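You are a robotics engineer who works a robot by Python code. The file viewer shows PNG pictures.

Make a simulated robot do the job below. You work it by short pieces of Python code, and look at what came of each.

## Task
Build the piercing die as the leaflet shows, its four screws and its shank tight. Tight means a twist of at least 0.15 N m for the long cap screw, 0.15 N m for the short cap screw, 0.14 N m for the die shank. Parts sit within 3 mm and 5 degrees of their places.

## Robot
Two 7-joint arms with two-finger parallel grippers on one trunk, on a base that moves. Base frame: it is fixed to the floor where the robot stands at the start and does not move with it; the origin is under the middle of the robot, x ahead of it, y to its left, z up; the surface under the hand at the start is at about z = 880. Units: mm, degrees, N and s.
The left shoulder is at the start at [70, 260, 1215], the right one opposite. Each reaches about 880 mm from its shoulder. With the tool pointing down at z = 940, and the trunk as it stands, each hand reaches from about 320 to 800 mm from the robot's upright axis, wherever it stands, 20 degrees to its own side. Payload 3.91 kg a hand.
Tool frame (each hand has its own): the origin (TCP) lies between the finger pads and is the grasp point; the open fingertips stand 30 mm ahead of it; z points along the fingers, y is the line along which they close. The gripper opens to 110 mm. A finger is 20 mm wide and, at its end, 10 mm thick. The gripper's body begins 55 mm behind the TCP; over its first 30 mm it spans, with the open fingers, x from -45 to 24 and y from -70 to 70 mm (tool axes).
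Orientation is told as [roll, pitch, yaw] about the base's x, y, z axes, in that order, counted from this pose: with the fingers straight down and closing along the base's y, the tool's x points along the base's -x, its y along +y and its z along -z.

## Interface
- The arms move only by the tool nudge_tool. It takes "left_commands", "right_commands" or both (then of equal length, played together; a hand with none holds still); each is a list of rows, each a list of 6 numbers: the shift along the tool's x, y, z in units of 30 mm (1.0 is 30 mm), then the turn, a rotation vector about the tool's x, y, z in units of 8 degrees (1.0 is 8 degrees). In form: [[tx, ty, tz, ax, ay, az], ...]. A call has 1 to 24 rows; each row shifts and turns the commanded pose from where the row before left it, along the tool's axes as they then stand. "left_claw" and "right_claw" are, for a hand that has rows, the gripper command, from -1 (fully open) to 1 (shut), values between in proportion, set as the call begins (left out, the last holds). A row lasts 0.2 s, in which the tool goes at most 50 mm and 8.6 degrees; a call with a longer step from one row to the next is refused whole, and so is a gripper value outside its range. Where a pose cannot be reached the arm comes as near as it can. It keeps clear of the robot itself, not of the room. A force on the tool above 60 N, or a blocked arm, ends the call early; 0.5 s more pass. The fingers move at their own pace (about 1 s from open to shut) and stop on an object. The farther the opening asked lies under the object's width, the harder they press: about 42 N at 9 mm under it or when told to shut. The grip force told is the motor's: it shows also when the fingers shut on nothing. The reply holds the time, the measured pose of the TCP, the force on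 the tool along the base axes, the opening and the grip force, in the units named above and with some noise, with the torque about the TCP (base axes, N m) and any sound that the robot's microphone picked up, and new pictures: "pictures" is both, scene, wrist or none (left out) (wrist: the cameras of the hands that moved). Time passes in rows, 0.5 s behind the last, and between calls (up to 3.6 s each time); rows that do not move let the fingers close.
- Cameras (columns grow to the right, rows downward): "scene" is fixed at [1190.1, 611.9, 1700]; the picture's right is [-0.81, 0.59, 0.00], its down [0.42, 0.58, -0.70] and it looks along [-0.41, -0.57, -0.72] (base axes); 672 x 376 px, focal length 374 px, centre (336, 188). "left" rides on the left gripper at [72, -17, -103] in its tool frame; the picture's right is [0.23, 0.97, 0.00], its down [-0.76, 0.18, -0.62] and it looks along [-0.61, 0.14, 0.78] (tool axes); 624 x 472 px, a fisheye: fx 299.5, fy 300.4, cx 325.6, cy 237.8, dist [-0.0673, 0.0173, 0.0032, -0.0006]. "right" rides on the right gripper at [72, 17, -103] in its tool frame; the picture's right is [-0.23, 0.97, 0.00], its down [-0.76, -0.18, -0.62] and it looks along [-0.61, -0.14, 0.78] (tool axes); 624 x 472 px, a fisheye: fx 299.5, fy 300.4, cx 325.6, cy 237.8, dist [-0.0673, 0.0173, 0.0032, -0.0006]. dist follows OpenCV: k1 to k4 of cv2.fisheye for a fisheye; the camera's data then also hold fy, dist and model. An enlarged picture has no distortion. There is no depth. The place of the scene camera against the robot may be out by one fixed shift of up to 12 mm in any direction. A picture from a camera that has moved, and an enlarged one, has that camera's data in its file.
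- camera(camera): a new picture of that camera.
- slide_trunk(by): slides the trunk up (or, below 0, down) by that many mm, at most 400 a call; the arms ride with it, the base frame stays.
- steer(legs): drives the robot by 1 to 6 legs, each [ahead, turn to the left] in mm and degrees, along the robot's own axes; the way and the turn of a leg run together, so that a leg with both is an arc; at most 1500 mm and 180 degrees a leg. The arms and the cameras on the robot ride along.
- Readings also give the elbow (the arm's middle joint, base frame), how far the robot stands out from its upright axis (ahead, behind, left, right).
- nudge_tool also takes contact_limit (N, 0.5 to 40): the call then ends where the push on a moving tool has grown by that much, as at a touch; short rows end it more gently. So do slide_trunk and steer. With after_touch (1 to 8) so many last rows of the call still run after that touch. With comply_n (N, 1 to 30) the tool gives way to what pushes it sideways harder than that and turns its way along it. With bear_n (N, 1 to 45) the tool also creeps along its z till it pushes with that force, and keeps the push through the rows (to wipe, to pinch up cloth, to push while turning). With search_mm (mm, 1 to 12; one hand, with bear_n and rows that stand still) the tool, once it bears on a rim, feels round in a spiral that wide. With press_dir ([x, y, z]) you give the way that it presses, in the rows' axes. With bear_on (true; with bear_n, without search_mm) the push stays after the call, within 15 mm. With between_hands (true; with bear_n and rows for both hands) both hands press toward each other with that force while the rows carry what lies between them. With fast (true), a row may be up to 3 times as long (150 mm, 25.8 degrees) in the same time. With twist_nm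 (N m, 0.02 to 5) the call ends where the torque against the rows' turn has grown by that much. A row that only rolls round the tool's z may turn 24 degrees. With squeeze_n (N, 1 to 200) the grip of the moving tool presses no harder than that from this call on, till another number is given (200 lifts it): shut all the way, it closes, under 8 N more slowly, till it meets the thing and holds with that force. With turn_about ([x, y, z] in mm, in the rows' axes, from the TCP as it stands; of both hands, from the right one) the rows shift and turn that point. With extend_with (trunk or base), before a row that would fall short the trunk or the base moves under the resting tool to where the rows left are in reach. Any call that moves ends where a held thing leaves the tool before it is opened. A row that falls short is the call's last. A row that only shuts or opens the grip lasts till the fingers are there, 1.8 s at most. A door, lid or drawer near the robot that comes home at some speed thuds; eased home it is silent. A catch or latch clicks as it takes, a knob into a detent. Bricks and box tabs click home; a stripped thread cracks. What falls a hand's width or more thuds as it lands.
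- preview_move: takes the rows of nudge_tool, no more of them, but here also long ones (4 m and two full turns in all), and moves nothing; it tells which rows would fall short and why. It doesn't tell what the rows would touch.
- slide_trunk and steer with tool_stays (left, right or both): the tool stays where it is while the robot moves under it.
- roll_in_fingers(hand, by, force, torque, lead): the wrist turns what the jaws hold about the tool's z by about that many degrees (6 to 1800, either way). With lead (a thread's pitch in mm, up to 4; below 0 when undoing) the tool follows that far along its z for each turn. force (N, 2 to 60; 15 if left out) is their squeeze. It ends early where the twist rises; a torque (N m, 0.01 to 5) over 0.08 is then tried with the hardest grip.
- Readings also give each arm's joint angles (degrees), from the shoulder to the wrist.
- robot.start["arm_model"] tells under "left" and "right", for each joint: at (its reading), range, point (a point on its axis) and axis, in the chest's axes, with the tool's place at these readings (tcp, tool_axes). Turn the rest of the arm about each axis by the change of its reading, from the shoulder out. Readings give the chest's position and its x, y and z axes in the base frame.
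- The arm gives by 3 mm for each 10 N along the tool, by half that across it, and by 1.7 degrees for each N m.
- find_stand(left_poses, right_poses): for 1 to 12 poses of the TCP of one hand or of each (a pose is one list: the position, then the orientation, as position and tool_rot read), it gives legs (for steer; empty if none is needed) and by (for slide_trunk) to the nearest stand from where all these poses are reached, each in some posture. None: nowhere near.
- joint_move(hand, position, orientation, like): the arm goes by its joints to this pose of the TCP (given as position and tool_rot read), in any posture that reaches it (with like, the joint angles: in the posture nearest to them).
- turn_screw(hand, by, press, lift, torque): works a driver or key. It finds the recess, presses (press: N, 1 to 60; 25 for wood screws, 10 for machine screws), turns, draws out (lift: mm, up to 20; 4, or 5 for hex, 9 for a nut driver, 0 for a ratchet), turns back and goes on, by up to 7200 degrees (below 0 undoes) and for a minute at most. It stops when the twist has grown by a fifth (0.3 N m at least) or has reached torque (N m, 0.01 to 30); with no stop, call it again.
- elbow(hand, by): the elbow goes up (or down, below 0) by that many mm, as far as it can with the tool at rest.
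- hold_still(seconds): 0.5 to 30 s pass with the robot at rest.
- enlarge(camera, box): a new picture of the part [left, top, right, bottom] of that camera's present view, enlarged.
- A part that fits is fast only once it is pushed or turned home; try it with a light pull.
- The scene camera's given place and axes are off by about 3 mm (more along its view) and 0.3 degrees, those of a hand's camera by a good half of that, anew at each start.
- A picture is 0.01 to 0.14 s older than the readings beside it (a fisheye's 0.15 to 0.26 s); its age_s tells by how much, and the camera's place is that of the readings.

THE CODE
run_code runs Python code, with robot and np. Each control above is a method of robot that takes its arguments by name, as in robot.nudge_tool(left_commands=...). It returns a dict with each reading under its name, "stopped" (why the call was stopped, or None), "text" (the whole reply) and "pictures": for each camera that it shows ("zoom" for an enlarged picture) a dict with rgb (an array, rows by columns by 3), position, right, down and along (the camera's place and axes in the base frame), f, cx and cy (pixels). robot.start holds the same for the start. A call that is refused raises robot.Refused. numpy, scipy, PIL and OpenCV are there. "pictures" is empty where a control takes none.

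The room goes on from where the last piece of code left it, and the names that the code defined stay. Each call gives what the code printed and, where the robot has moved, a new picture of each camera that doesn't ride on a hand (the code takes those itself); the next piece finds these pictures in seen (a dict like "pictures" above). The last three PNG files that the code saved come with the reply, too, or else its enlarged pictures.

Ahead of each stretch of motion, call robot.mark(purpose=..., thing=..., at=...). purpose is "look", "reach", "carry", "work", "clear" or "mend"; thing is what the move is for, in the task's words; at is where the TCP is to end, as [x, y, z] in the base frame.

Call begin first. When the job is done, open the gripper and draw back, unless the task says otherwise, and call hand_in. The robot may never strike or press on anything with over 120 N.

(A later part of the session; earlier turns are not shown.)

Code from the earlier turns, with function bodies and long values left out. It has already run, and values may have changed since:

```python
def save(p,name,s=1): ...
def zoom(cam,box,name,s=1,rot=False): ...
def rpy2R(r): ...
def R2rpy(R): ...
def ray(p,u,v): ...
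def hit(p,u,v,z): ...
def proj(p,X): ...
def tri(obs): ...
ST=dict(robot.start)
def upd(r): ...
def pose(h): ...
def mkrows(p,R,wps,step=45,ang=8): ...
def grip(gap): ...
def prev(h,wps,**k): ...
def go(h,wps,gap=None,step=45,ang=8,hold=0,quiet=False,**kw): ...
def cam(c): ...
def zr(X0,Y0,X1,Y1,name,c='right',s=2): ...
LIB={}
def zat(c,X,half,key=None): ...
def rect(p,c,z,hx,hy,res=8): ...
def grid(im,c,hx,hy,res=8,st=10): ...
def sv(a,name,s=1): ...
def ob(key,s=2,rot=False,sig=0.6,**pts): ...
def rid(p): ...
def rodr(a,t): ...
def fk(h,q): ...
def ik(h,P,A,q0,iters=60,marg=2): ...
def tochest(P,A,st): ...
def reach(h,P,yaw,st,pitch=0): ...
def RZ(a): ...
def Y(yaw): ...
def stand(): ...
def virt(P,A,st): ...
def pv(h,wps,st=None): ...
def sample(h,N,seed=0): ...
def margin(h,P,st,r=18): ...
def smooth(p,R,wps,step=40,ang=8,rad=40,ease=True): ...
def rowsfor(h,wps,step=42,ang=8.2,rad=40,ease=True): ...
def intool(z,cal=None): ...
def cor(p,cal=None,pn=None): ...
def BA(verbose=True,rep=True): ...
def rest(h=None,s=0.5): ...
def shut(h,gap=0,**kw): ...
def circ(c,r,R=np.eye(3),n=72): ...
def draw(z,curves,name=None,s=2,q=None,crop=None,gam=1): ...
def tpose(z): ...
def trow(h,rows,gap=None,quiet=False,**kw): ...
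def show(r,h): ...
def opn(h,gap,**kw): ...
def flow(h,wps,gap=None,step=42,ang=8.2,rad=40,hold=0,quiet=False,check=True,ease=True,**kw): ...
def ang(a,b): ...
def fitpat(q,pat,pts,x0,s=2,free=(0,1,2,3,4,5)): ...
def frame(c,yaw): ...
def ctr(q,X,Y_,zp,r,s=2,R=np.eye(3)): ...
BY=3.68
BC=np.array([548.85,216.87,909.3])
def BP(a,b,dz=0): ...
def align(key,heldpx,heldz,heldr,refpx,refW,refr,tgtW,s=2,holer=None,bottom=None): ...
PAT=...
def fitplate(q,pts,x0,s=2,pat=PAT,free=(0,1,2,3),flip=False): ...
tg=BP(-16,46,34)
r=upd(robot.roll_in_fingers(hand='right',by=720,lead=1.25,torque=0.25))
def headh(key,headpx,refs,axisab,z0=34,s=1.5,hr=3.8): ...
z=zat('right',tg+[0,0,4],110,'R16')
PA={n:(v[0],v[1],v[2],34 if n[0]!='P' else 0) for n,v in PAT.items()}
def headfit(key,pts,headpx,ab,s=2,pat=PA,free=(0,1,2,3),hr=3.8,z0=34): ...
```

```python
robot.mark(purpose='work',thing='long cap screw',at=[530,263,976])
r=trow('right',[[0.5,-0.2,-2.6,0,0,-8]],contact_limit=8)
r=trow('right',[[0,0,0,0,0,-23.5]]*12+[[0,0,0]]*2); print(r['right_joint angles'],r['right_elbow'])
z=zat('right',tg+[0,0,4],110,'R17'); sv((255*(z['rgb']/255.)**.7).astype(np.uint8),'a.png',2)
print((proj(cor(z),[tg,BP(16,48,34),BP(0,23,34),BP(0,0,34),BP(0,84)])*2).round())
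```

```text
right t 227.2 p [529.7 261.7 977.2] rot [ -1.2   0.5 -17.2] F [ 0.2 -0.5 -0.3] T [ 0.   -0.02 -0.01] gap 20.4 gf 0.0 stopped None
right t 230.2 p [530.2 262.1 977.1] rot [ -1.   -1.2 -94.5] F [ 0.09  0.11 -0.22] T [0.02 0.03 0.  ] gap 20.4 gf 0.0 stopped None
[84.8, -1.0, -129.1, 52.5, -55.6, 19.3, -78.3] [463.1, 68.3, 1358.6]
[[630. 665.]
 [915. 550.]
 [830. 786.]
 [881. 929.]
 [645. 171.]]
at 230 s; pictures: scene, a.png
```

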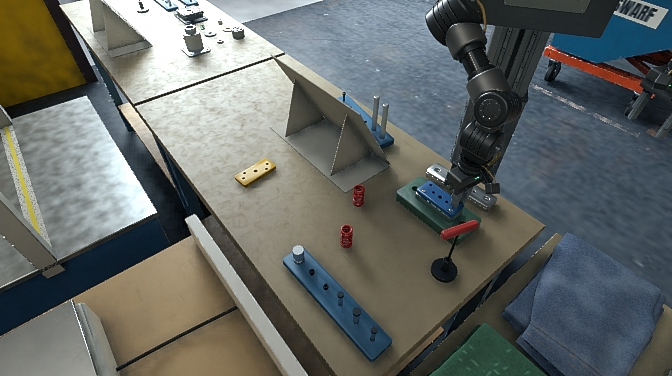

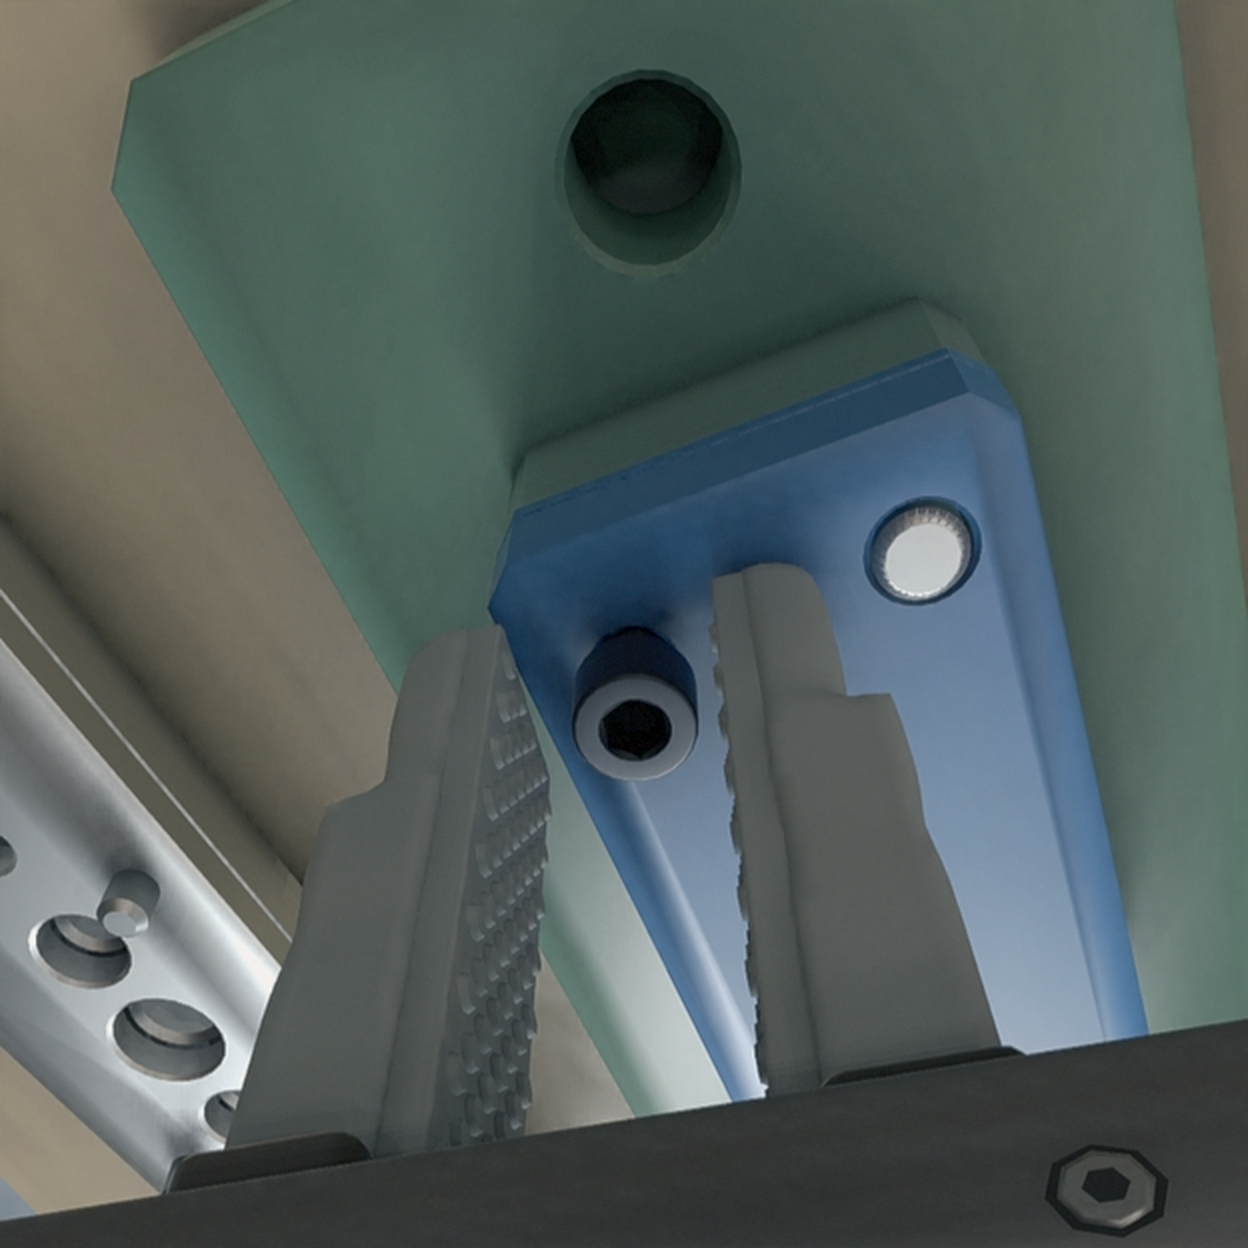

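```python
x=headfit('R17',dict(PL=(649,173),DL=(922.5,551)),(635.5,729),(-16,46),free=(0,1,2))
x=headfit('R17',dict(PL=(649,173),DL=(922.5,551)),(635.5,729),(-16,46),free=(0,1))
z=zat('right',tg+[0,0,8],40,'R18'); q=cor(z); off=x[:3]-BC
draw(z,[circ(tg+off+[0,0,12],6.5),circ(tg+off+[0,0,4],6.5),circ(tg+off,5.3)],'a.png',s=1.5,gam=.5)
z=zat('scene',tg+[0,0,15],31,'S16'); draw(z,[circ(tg+[0,0,12],6.5),circ(BP(16,48,34),6.2)],'b.png',s=4,crop=(1050,450,1650,1000),gam=.6)
```

```text
base [549.31 216.16 909.04   3.68] fit 1.9 px; head top over plate 12.6 (miss 0.3 px) head in tool [-0.59  0.64 21.47]
base [549.31 216.25 909.3    3.68] fit 1.7 px; head top over plate 12.5 (miss 0.6 px) head in tool [-0.51  0.63 21.31]
at 230 s; pictures: a.png, b.png
```

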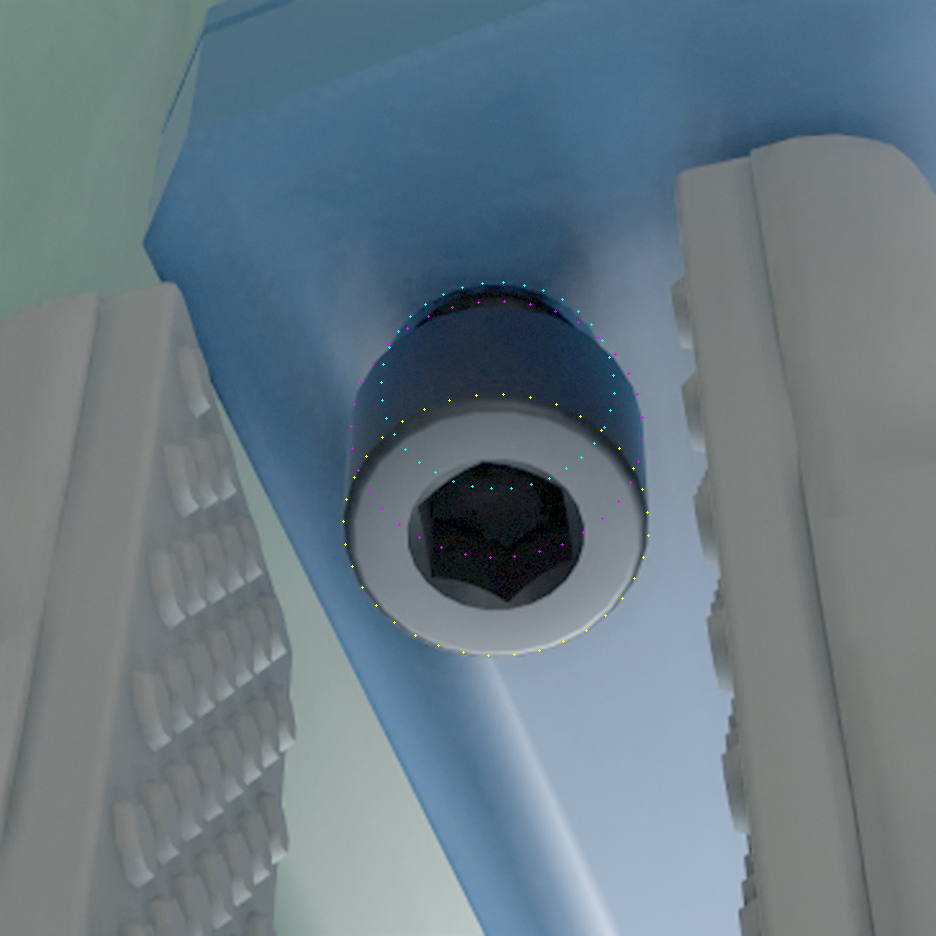

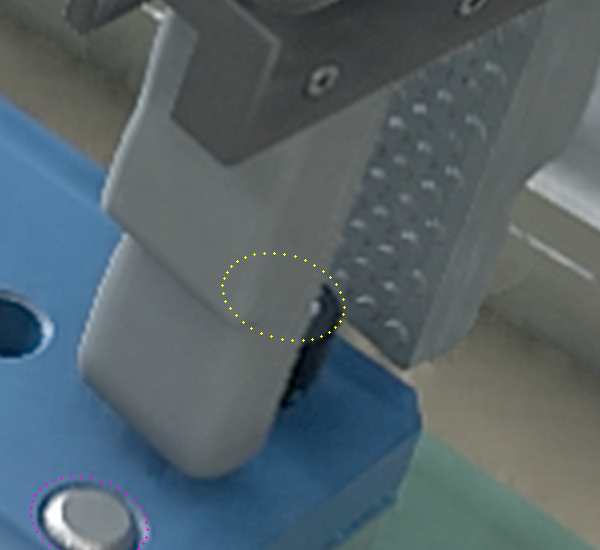

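```python
p,R=pose('right'); head=p+R@np.array([-0.5,0.63,21.4])
yw=-94.5+52
flow('right',[([head[0],head[1],p[2]],Y(yw))],ease=False,hold=1)
def stroke(h,deg=264,grip_gap=8.5,tw=0.1,n=11):
    r=upd(robot.nudge_tool(**{h+'_commands':[[0.]*6],h+'_claw':grip(grip_gap)})); g=(r[h+'_finger_gap'],r[h+'_finger_force'],r[h+'_wrist_force'])
    y0=ST[h+'_joint angles'][6]
    r=trow(h,[[0,0,0,0,0,deg/n]]*n,twist_nm=tw,quiet=True); print('grip',g,'j7',y0,'->',r[h+'_joint angles'][6]); show(r,h); return r
r=stroke('right')
print(r['right_joint angles'])
```

```text
right t 232.1 p [530.1 261.4 976.9] rot [  0.3   0.  -42.7] F [-0.1 -1.2  0.3] T [ 0.02  0.03 -0.03] gap 20.4 gf 0.1 stopped None
    from [530.2 262.1 977.1] [ -1.   -1.2 -94.5] err [-0.28  0.27 -0.2 ] q [  86.    1. -128.   56.  -54.   16. -128.] chest z 1410.3
grip (12.0, 14.8, [-0.5, -0.5, 1.2]) j7 -128.0 -> 109.8
right t 235.5 p [529.5 261.6 976.6] rot [ 0.   0.3 52.9] F [-3.7 -1.7 -0.2] T [ 0.01  0.1  -0.05] gap 12.0 gf 14.3 stopped None
[71.6, 3.0, -84.5, 41.7, -79.2, -15.4, 109.8]
at 236 s; pictures: scene
```

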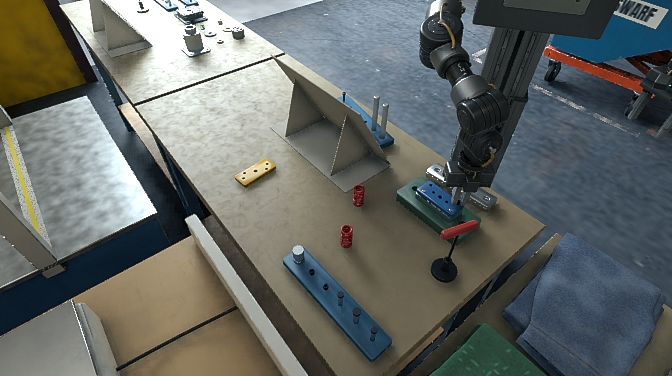

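```python
def back(h,deg=264,n=11,gap=21,hold=0):
    opn(h,gap); return trow(h,[[0,0,0,0,0,-deg/n]]*n+[[0,0,0]]*hold,quiet=True)
r=back('right',hold=2); show(r,'right'); print(r['right_joint angles'])
z=zat('right',tg+[0,0,8],40,'R19'); 
draw(z,[circ(tg+off+[0,0,11.3],6.5),circ(tg+off+[0,0,3.3],6.5),circ(tg+off,5.3)],'a.png',s=1.5,gam=.5)
```

```text
right t 238.8 p [531.4 261.2 976.1] rot [ -0.1  -0.1 -42.7] F [-0.39  0.17 -0.02] T [0.01 0.   0.04] gap 21.1 gf 0.0 stopped None
[85.0, 0.5, -127.4, 55.5, -55.3, 15.6, -129.4]
at 239 s; pictures: scene, a.png
```

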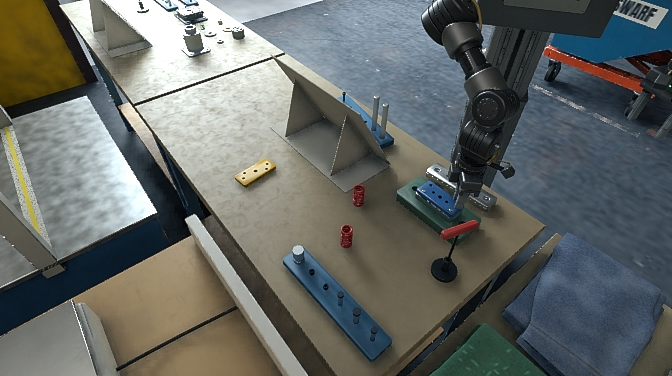

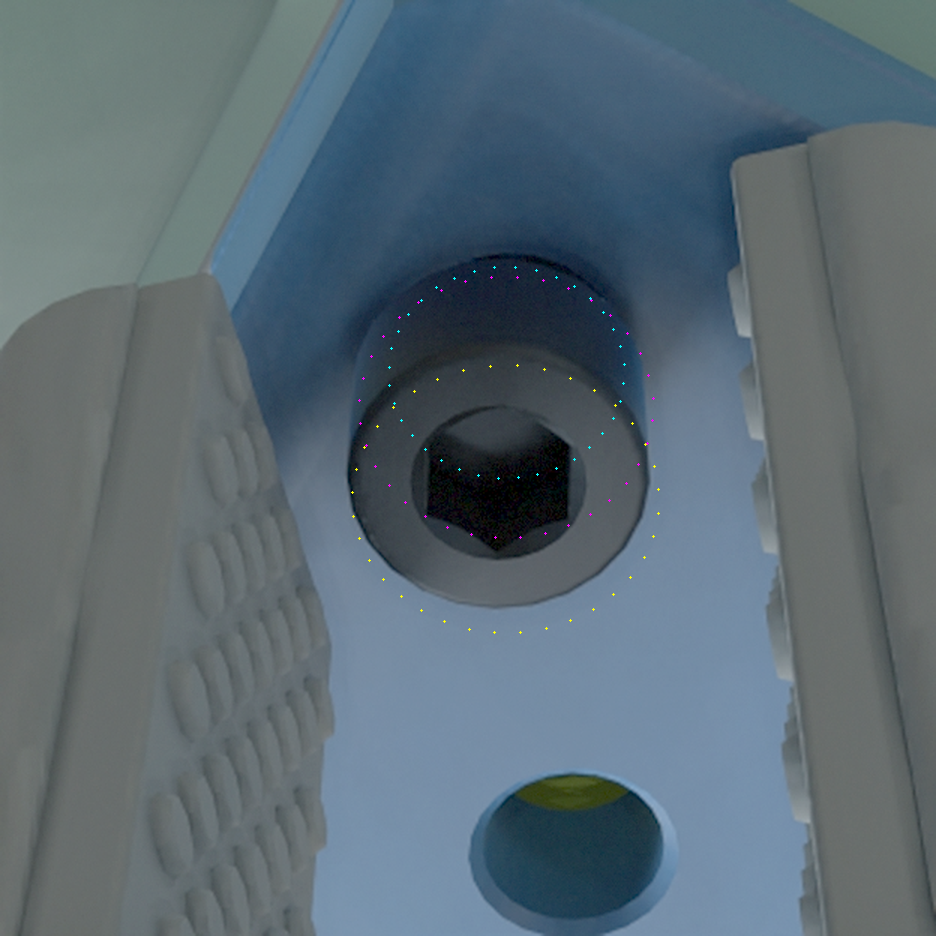

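```python
x=headfit('R19',dict(L=(573.5,853)),(499,482),(-16,46),s=1.5,free=(0,1))
for i in range(3):
    r=stroke('right')
    if r['stopped']: break
    if i<2: back('right')
print(r['right_joint angles'])
```

```text
base [549.67 217.96 909.3    3.68] fit 0.0 px; head top over plate 11.7 (miss 36.9 px) head in tool [ 1.63  0.8  21.1 ]
grip (12.6, 17.9, [-1.2, -0.3, -0.7]) j7 -129.2 -> 111.0
right t 242.2 p [530.  262.3 977.2] rot [ 0.   0.2 53.1] F [-1.3 -1.6  0.6] T [-0.06  0.01  0.  ] gap 12.0 gf 16.6 stopped None
grip (12.3, 18.3, [-0.7, -0.6, -0.3]) j7 -129.1 -> 110.7
right t 249.2 p [528.7 261.5 975.7] rot [ 0.3  0.1 53.1] F [-2.7  1.3 -0.4] T [-0.04  0.04  0.  ] gap 12.3 gf 18.2 stopped None
grip (11.9, 13.5, [-0.5, -0.6, 0.8]) j7 -129.0 -> 110.8
right t 256.2 p [529.5 262.1 976.9] rot [-0.1  0.2 53.4] F [-2.7  0.9 -0.9] T [0.03 0.06 0.07] gap 12.0 gf 13.9 stopped None
[72.2, 3.2, -87.5, 42.7, -77.8, -13.1, 110.8]
at 256 s; pictures: scene
```

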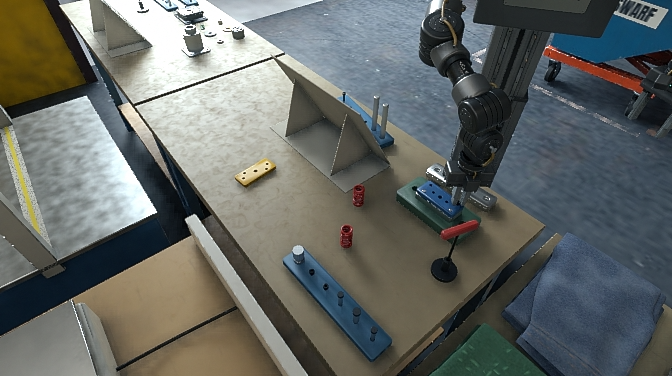

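```python
r=back('right',hold=2); show(r,'right')
z=zat('right',tg+[0,0,8],40,'R20'); 
draw(z,[],'a.png',s=1.5,gam=.5)
z=zat('right',tg+[0,0,4],110,'R21'); sv((255*(z['rgb']/255.)**.7).astype(np.uint8),'b.png',1.5)
print({k:(LIB['R19'][k],LIB['R20'][k]) for k in('f','cx','cy')})
```

```text
right t 259.7 p [529.3 260.3 975.9] rot [  0.1  -0.2 -43. ] F [-0.09 -0.33  0.35] T [-0.02  0.01  0.02] gap 21.2 gf 0.1 stopped None
{'f': (2243.5, 2239.7), 'cx': (340.1, 332.4), 'cy': (659.8, 667.0)}
at 260 s; pictures: scene, a.png, b.png
```

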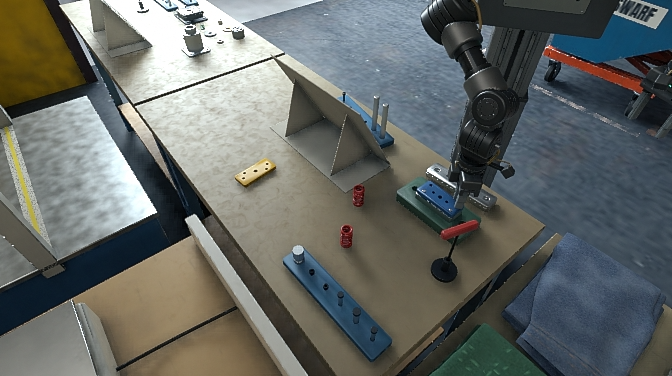

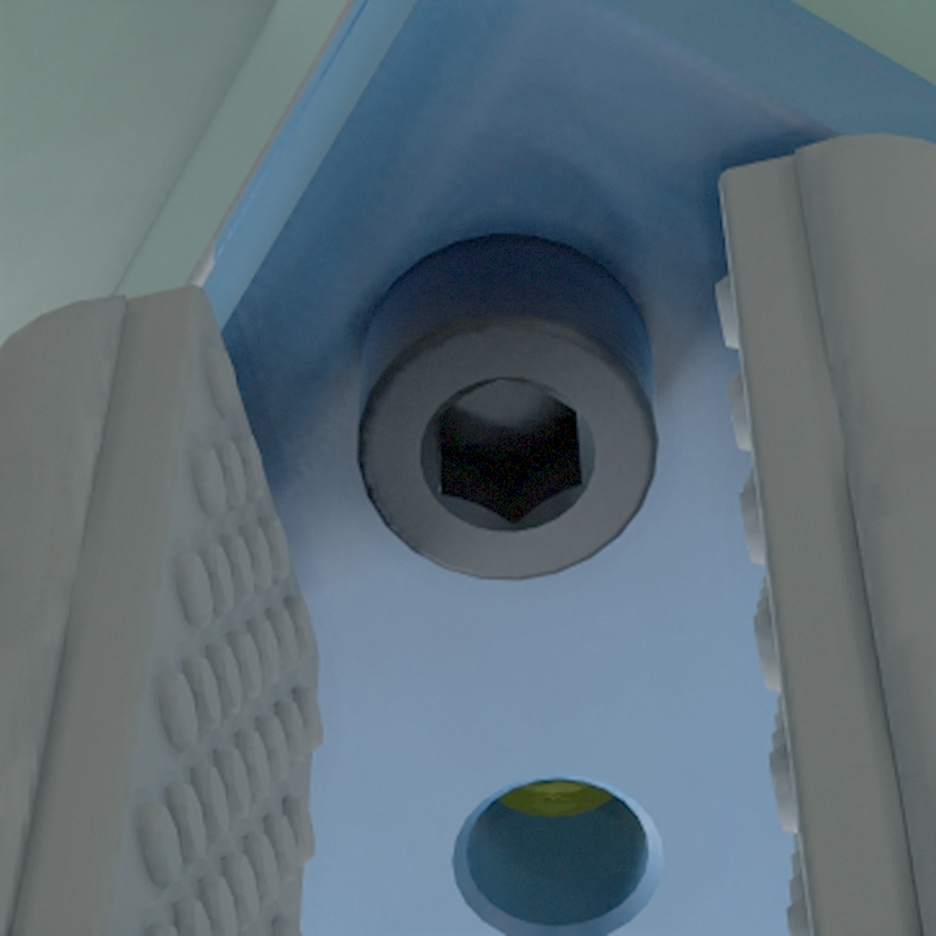

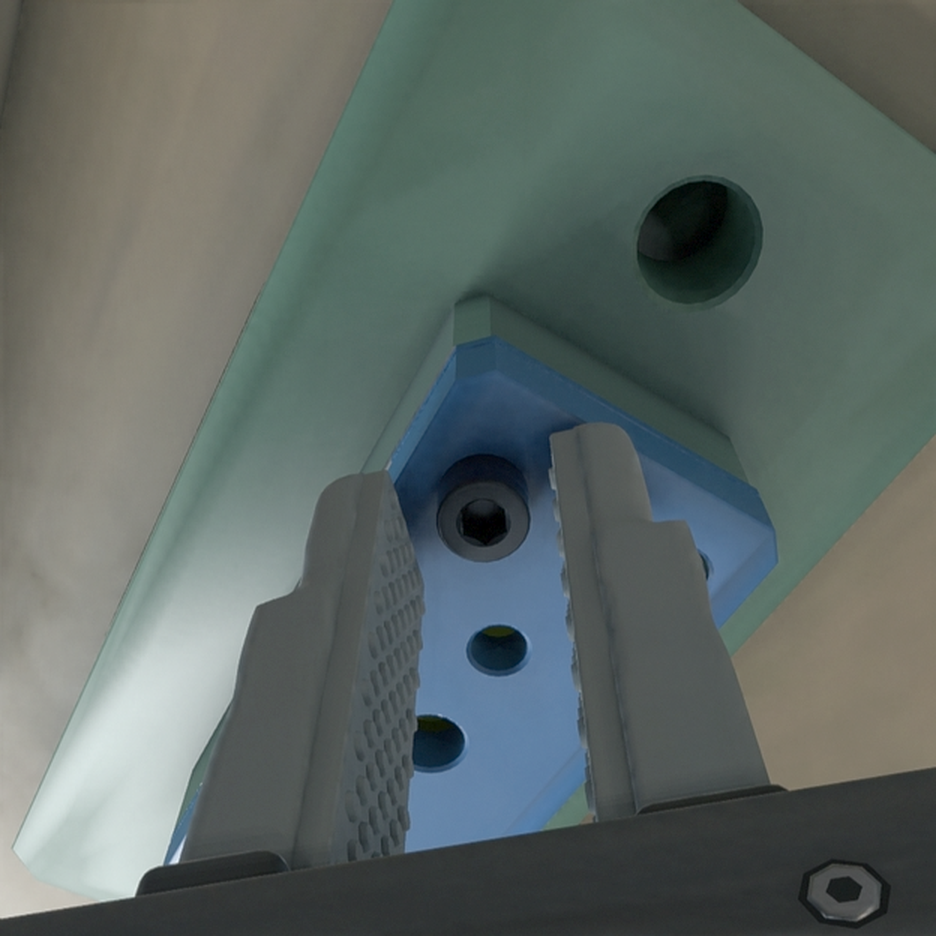

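```python
x=headfit('R20',dict(L=(558,859)),(508,454),(-16,46),s=1.5,free=(0,1))
r=shut('right'); y0=ST['right_tool_rot'][2]
r=trow('right',[[0,0,0,0,0,11]]*24,twist_nm=0.22); print('turned',(y0-r['right_tool_rot'][2])%360)
r=rest(); show(r,'right')
```

```text
base [547.17 217.27 909.3    3.68] fit 0.0 px; head top over plate 8.9 (miss 8.9 px) head in tool [ 2.11  0.6  23.69]
right t 260.4 p [530.8 262.1 976.6] rot [  0.   -0.2 -43. ] F [-0.03 -0.62  0.75] T [ 0.   -0.02 -0.04] gap 10.6 gf 42.2 stopped None
right t 261.6 p [530.4 262.1 976.8] rot [  0.1  -0.3 -67. ] F [-0.3 -0.1 -0.3] T [ 0.01  0.02 -0.14] gap 10.5 gf 41.9 stopped stopped in row 4 (right hand): the torque grew by the amount asked; the commanded pose is now the measured one
    stopped in row 4 (right hand): the torque grew by the amount asked; the commanded pose is now the measured one
turned 24.0
right t 262.1 p [530.4 262.1 976.8] rot [  0.   -0.3 -66.9] F [-0.75 -0.24  0.68] T [-0.03  0.11 -0.07] gap 10.5 gf 41.7 stopped None
at 262 s; pictures: scene
```

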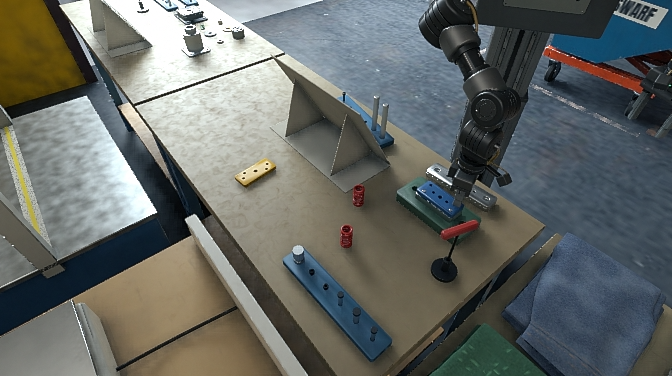

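```python
def snug(h,target=0.25,stepd=3,nmax=10):
    out=[]
    for i in range(nmax):
        r=trow(h,[[0,0,0,0,0,stepd]],quiet=True); tz=r[h+'_wrist_torque'][2]; out.append((r[h+'_tool_rot'][2],tz))
        if tz>=target or r['stopped']: break
    print(out); show(r,h); return r
r=snug('right',0.25,3,6)
```

```text
[(-69.1, 0.19), (-71.6, 0.32)]
right t 263.1 p [530.3 262.4 976.8] rot [  0.   -0.4 -71.6] F [-0.6 -1.1  2.3] T [-0.01  0.02  0.32] gap 10.6 gf 41.7 stopped None
at 263 s; pictures: scene
```

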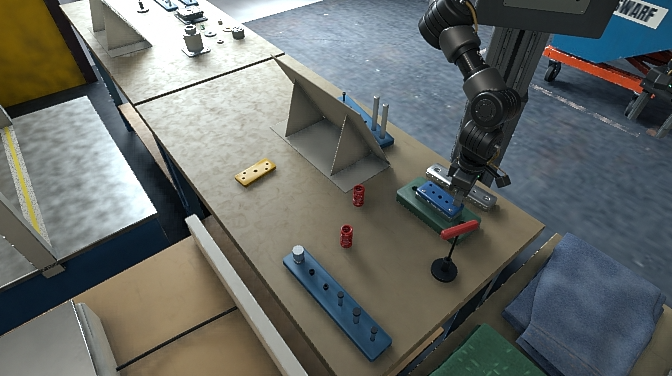

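```python
r=rest(); show(r,'right')
robot.mark(purpose='clear',thing='long cap screw',at=[530,262,1030])
opn('right',28); p,R=pose('right')
L2=np.array([434.8,-372.8,933.4])
robot.mark(purpose='reach',thing='long cap screw',at=[L2[0],L2[1],957])
flow('right',[(p+[0,0,55],R,30),([535,-50,1040],Y(-94)),([520,-250,1035],Y(-96)),([L2[0],L2[1],1015],Y(-96),25),([L2[0],L2[1],975],Y(-96))],hold=2)
z=zat('right',L2,55,'R22'); draw(z,[circ(L2,6.5)],'a.png',s=1.5); print(proj(cor(z),L2)*1.5)
```

```text
right t 263.6 p [530.3 262.4 976.8] rot [  0.   -0.3 -71.8] F [-0.05  0.01  0.74] T [-0.09 -0.12  0.2 ] gap 10.6 gf 42.2 stopped None
right t 268.7 p [ 431.1 -375.2  977.2] rot [ -0.2  -0.2 -96. ] F [ 0.42  0.   -0.49] T [0.01 0.   0.02] gap 27.4 gf 0.1 stopped None
    from [530.6 262.6 976.5] [  0.   -0.2 -72.4] err [-3.7 -2.4  2.2] q [  89.  106. -133.  119.  -50.  -20. -132.] chest z 1412.1
[[463.59 494.2 ]]
at 269 s; pictures: scene, a.png
```

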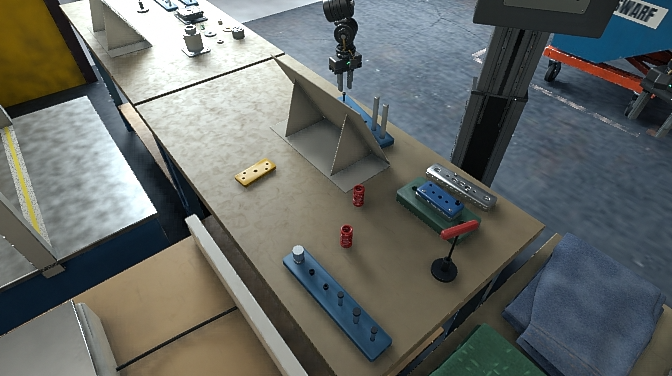

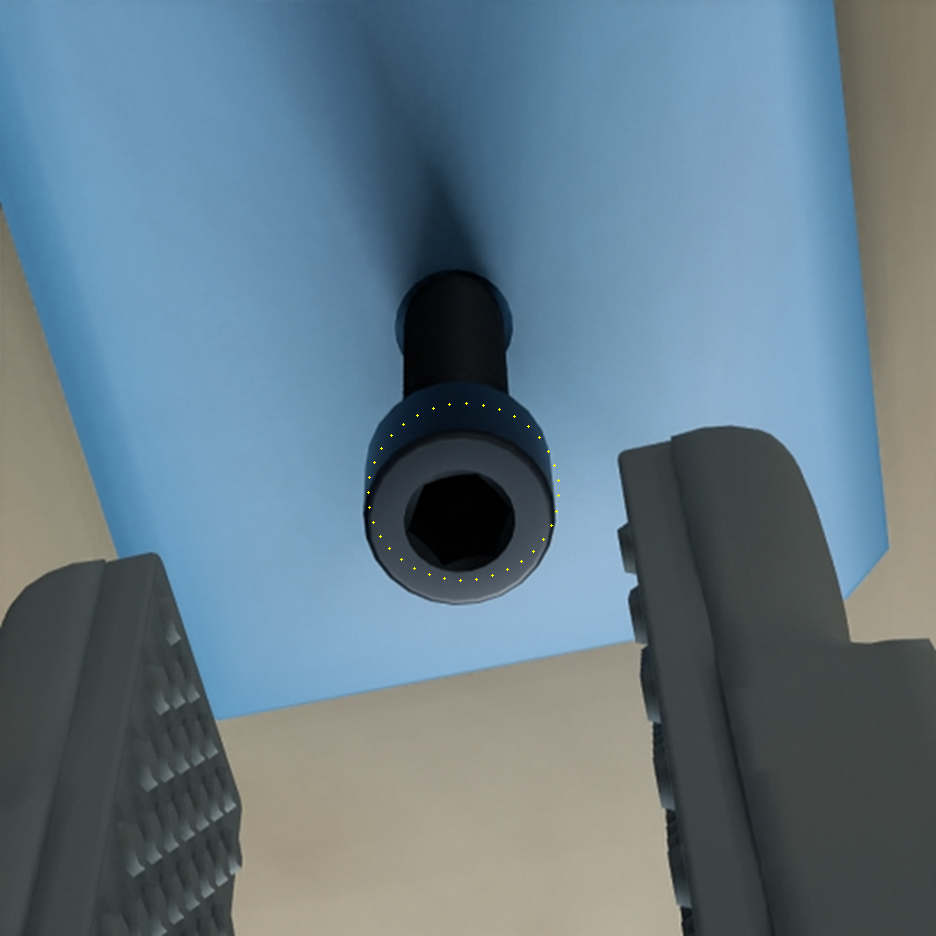

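```python
z=LIB['R22']; h_=ctr(intool(z),460,521,z['tp'][2]-933.0,3.8,1.5); print(h_)
dz=h_[2]-23.4
r=trow('right',[[h_[0]/2,h_[1]/2,dz/3]]*2+[[0,0,dz/3],[0,0,0],[0,0,0]])
z=zat('right',L2,50,'R23'); draw(z,[circ([0,0,23.4],6.5)],'a.png',s=1.5,q=intool(z)); print(proj(intool(z),[0,0,23.4])*1.5)
```

```text
[ 0.78  2.87 44.2 ]
right t 269.9 p [ 435.4 -373.1  956.1] rot [ -0.2  -0.2 -96. ] F [ 0.57 -0.19 -0.26] T [-0.02  0.01  0.02] gap 27.4 gf 0.1 stopped None
[[495.32 512.55]]
at 270 s; pictures: scene, a.png
```

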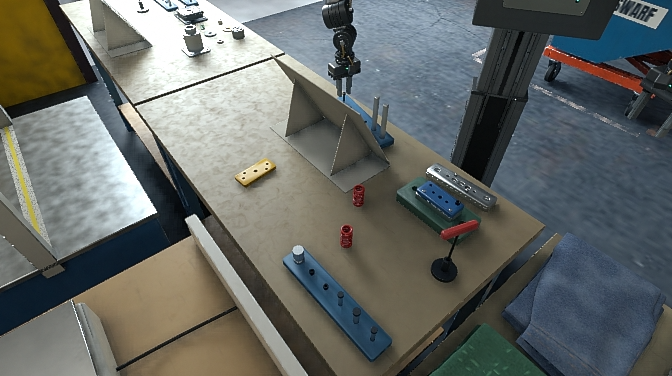

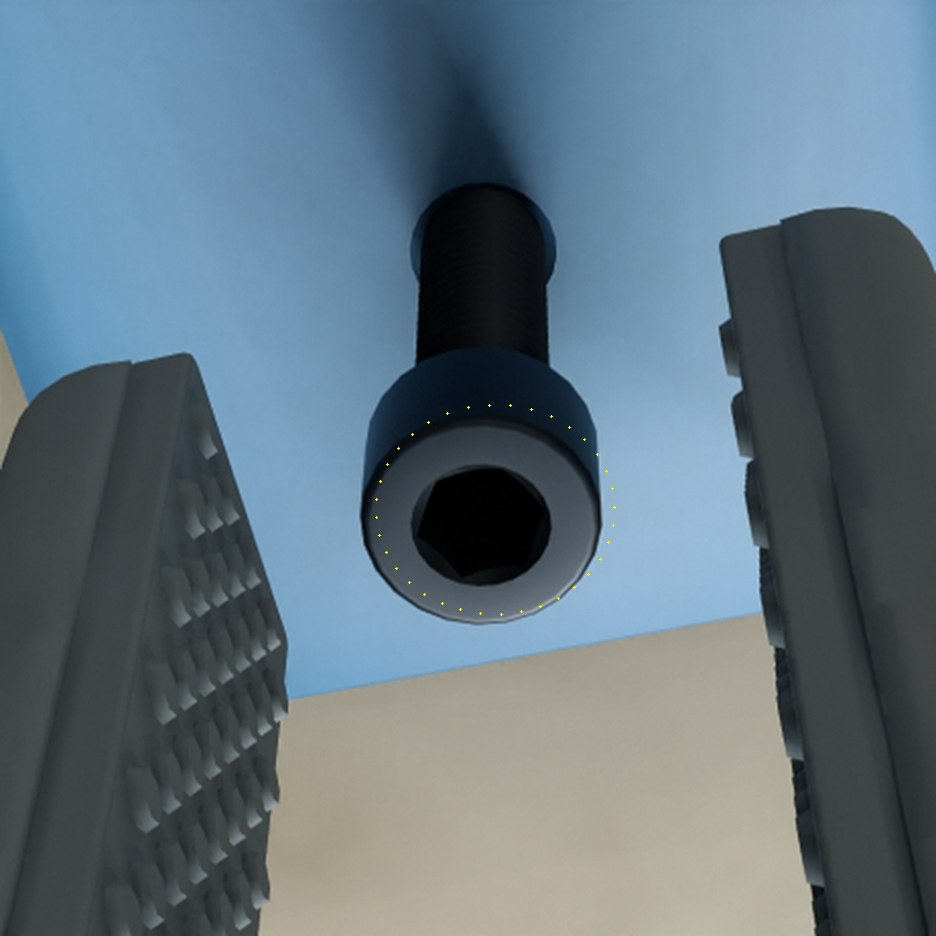

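```python
r=shut('right'); G=pose('right')
tg=BP(-16,-46,34)
robot.mark(purpose='carry',thing='long cap screw',at=list(tg+[0,0,37]))
w=[(G[0]+[0,0,62],G[1],25),([520,-250,1045],Y(-96)),([530,-50,1050],Y(-80)),(tg+[0,1,110],Y(-45),25),(tg+[0,1,83],Y(-45))]
flow('right',w,step=40,hold=2)
z=zat('right',tg+[0,0,8],75,'R24'); sv((255*(z['rgb']/255.)**.75).astype(np.uint8),'a.png',2)
print((proj(cor(z),[tg,BP(16,-43,34),BP(0,-23,34)])*2).round())
```

```text
right t 270.7 p [ 435.7 -373.1  955.9] rot [ -0.2  -0.2 -96. ] F [ 0.22 -0.5   0.07] T [ 0.02  0.   -0.01] gap 12.3 gf 41.7 stopped None
right t 275.1 p [ 537.4  172.2 1026.3] rot [  0.4  -0.1 -45.1] F [ 0.08 -0.27 -0.38] T [0.01 0.   0.01] gap 12.3 gf 42.3 stopped None
    from [ 435.7 -373.1  955.9] [ -0.2  -0.2 -96. ] err [1.56 1.26 0.  ] q [  89.   20. -112.   83.  -67.    1. -125.] chest z 1403.6
[[611. 664.]
 [928. 792.]
 [899. 520.]]
at 275 s; pictures: scene, a.png
```

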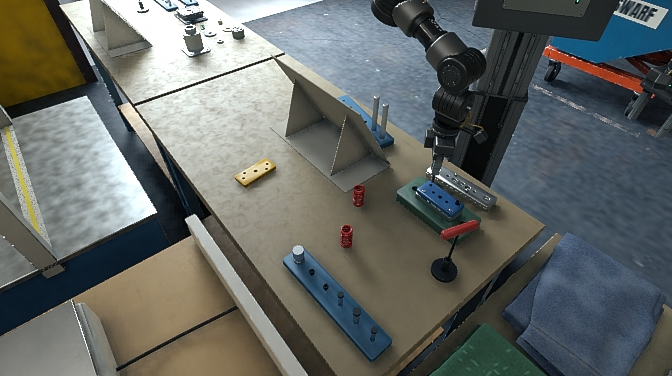

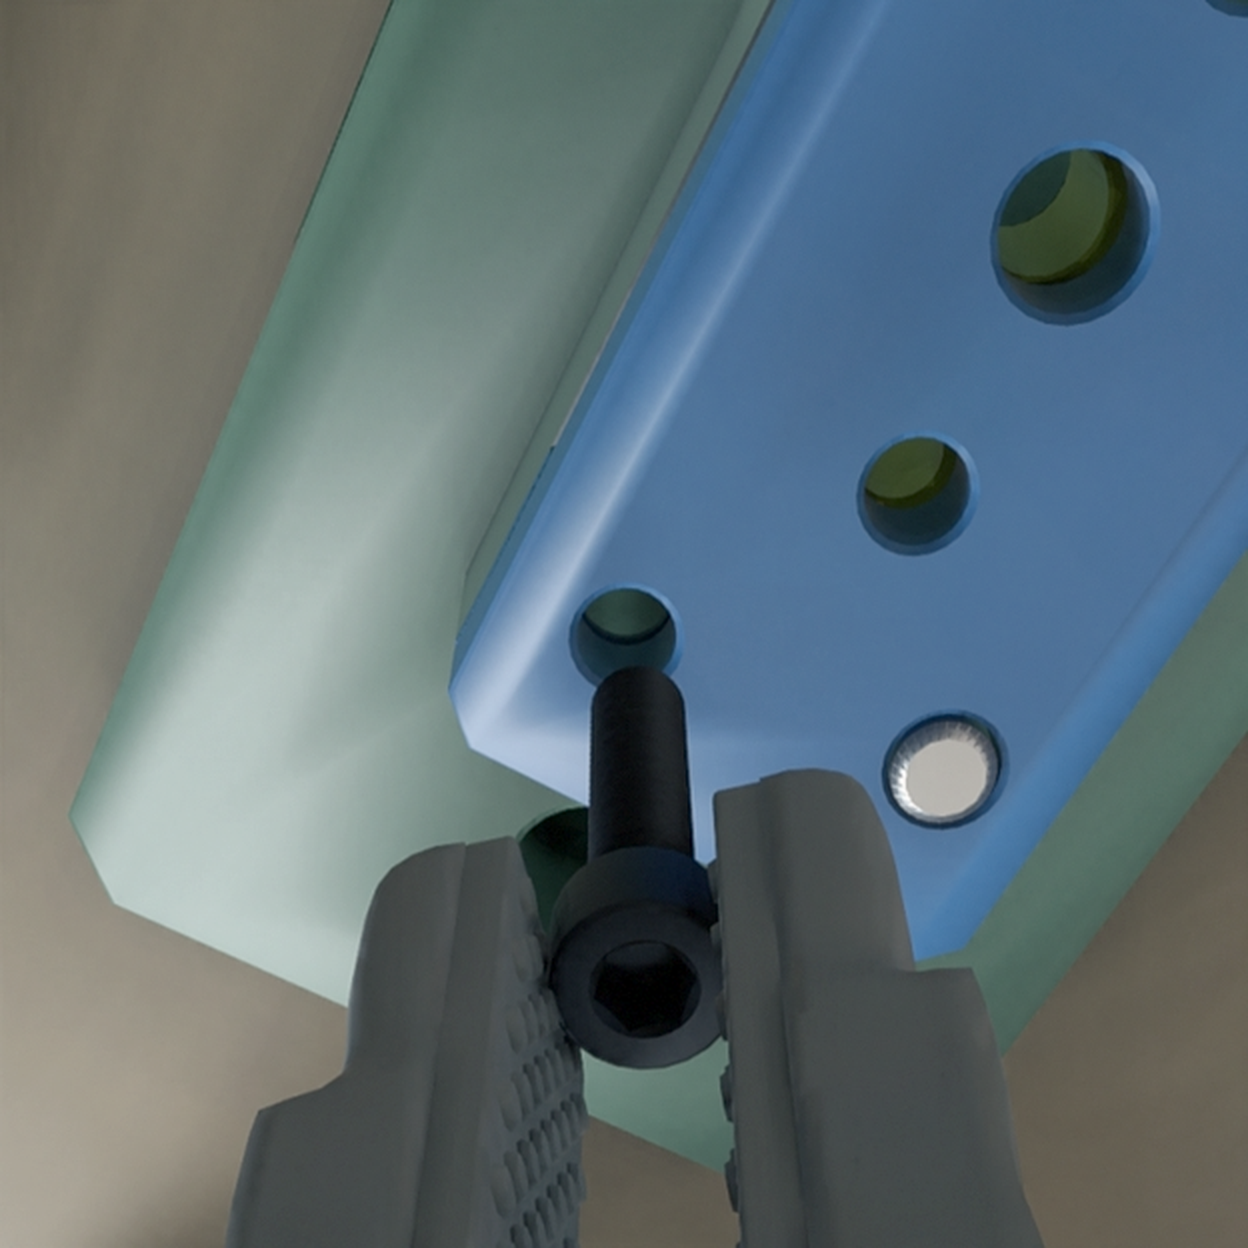

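```python
d=align('R24',(643.5,990),23.2,3.8,(918,493),BP(0,-23,34),5,tg,holer=5.3,bottom=(47.5,3.9))
robot.mark(purpose='work',thing='long cap screw',at=list(tg+[0,0,37]))
r=trow('right',[[d[0]/2,d[1]/2,3.5]]*2+[[0,0,3.5]]*14,contact_limit=7)
z=zat('right',tg+[0,0,8],75,'R25'); sv((255*(z['rgb']/255.)**.6).astype(np.uint8),'a.png',1.5)
```

```text
held [-0.04 -0.3  23.2 ] ref seen-pred [1.84 1.88 0.  ] hole [ 1.49 -1.4  82.98] shift [ 1.52 -1.1 ]
 hole box [567.52 580.59] [686.19 696.51]
 bottom box [597.07 663.81] [688.63 751.42]
right t 278.7 p [535.9 169.2 978.8] rot [  0.4  -0.1 -45.1] F [1.  0.6 0.2] T [-0.07  0.01  0.01] gap 12.2 gf 42.5 stopped stopped in row 16 (right hand): the force on the tool changed by as much as was asked; the commanded pose now lies on the row's line, as far along as the tool got
    stopped in row 16 (right hand): the force on the tool changed by as much as was asked; the commanded pose now lies on the row's line, as far along as the tool got
at 279 s; pictures: scene, a.png
```

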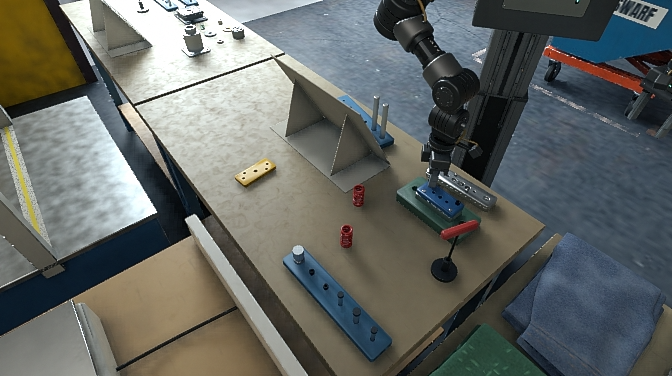

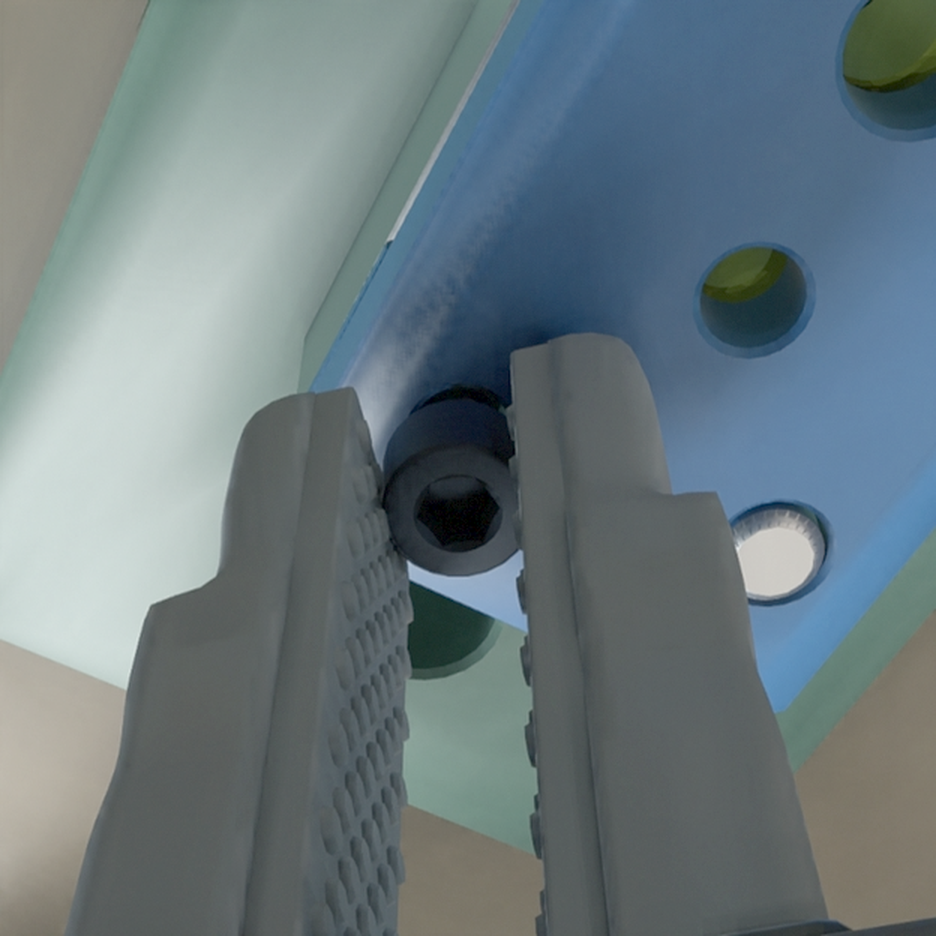

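```python
x=headfit('R25',dict(R=(755,299.5)),(457.5,514),(-16,-46),s=1.5,free=(0,1))
r=trow('right',[[0,0,1.3]]+[[0,0,0,0,0,24]]*11,twist_nm=0.12); print(r['right_joint angles'])
r=back('right',hold=2); show(r,'right')
z=zat('right',tg+[0,0,8],75,'R26'); sv((255*(z['rgb']/255.)**.6).astype(np.uint8),'a.png',1.5)
```

```text
base [549.16 216.94 909.3    3.68] fit 0.0 px; head top over plate 14.1 (miss 8.0 px) head in tool [ 0.44  0.59 21.4 ]
right t 281.6 p [534.4 169.8 977.7] rot [-0.3 -0.2 50.8] F [ 0.2 -4.3  0.5] T [-0.13  0.08  0.  ] gap 11.8 gf 41.6 stopped None
[77.3, 20.4, -100.6, 75.4, -72.5, -8.2, 130.6]
right t 285.3 p [536.4 171.8 976. ] rot [  0.2   0.1 -44.8] F [-0.23 -0.09 -0.15] T [ 0.   -0.01  0.02] gap 20.9 gf 0.1 stopped None
at 285 s; pictures: scene, a.png
```

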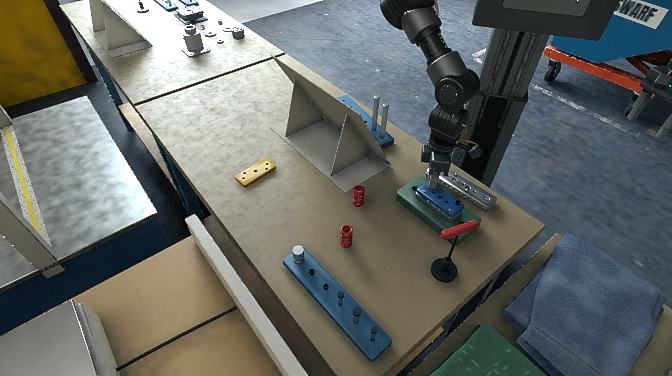

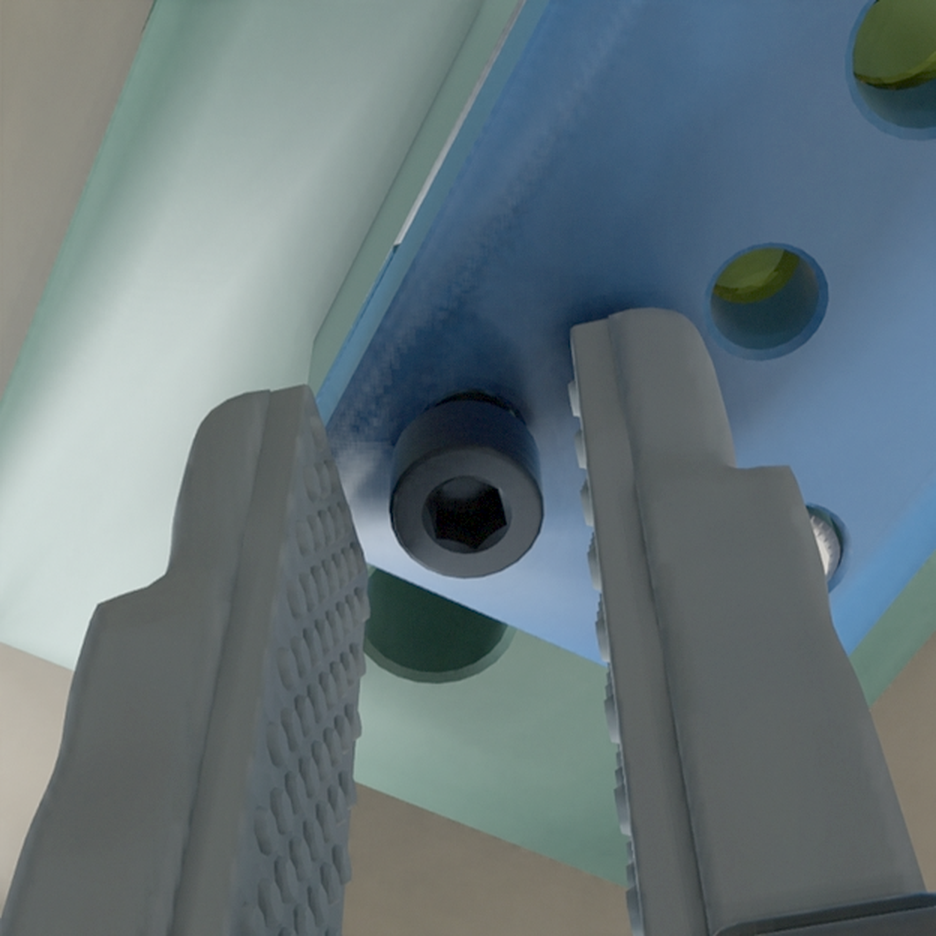

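```python
x=headfit('R26',dict(R=(766.5,301)),(467,514),(-16,-46),s=1.5,free=(0,1))
for i in range(4):
    r=stroke('right',grip_gap=6.5,tw=0.11)
    if r['stopped']: break
    r=back('right',hold=2 if i==3 else 0)
show(r,'right')
z=zat('right',tg+[0,0,8],75,'R27'); sv((255*(z['rgb']/255.)**.6).astype(np.uint8),'a.png',1.5)
```

```text
base [549.38 219.49 909.3    3.68] fit 0.0 px; head top over plate 13.6 (miss 3.3 px) head in tool [ 0.52  0.45 19.1 ]
grip (11.8, 24.0, [0.5, -0.5, 1.4]) j7 -122.2 -> 130.3
right t 288.4 p [535.6 170.5 976.9] rot [-0.2 -0.4 50.7] F [ 0.4 -3.5  0.1] T [-0.11 -0.05  0.01] gap 11.8 gf 24.2 stopped None
grip (12.2, 24.2, [-0.6, 0.3, 0.1]) j7 -121.8 -> 130.6
right t 295.4 p [536.2 169.9 977.4] rot [-0.4  0.1 50.7] F [ 0.3 -2.9  0.4] T [-0.06  0.04  0.03] gap 11.9 gf 22.9 stopped None
grip (11.9, 26.6, [-0.5, -0.4, 0.2]) j7 -121.3 -> 130.5
right t 302.6 p [535.2 169.1 978.5] rot [-0.2 -0.1 50.4] F [ 0.7 -3.7  0.7] T [-0.12  0.01  0.02] gap 11.9 gf 25.9 stopped None
grip (10.7, 19.6, [-2.2, -1.6, 0.3]) j7 -121.9 -> 131.1
right t 311.0 p [536.1 169.4 977.6] rot [-0.6 -0.3 50.4] F [ 0.3 -3.5  0.1] T [-0.15  0.01  0.01] gap 10.7 gf 19.8 stopped None
right t 314.8 p [534.8 170.1 978.2] rot [  0.1  -0.2 -44.7] F [-0.08  0.27  0.22] T [-0.01 -0.04  0.03] gap 20.8 gf 0.1 stopped None
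at 315 s; pictures: scene, a.png
```

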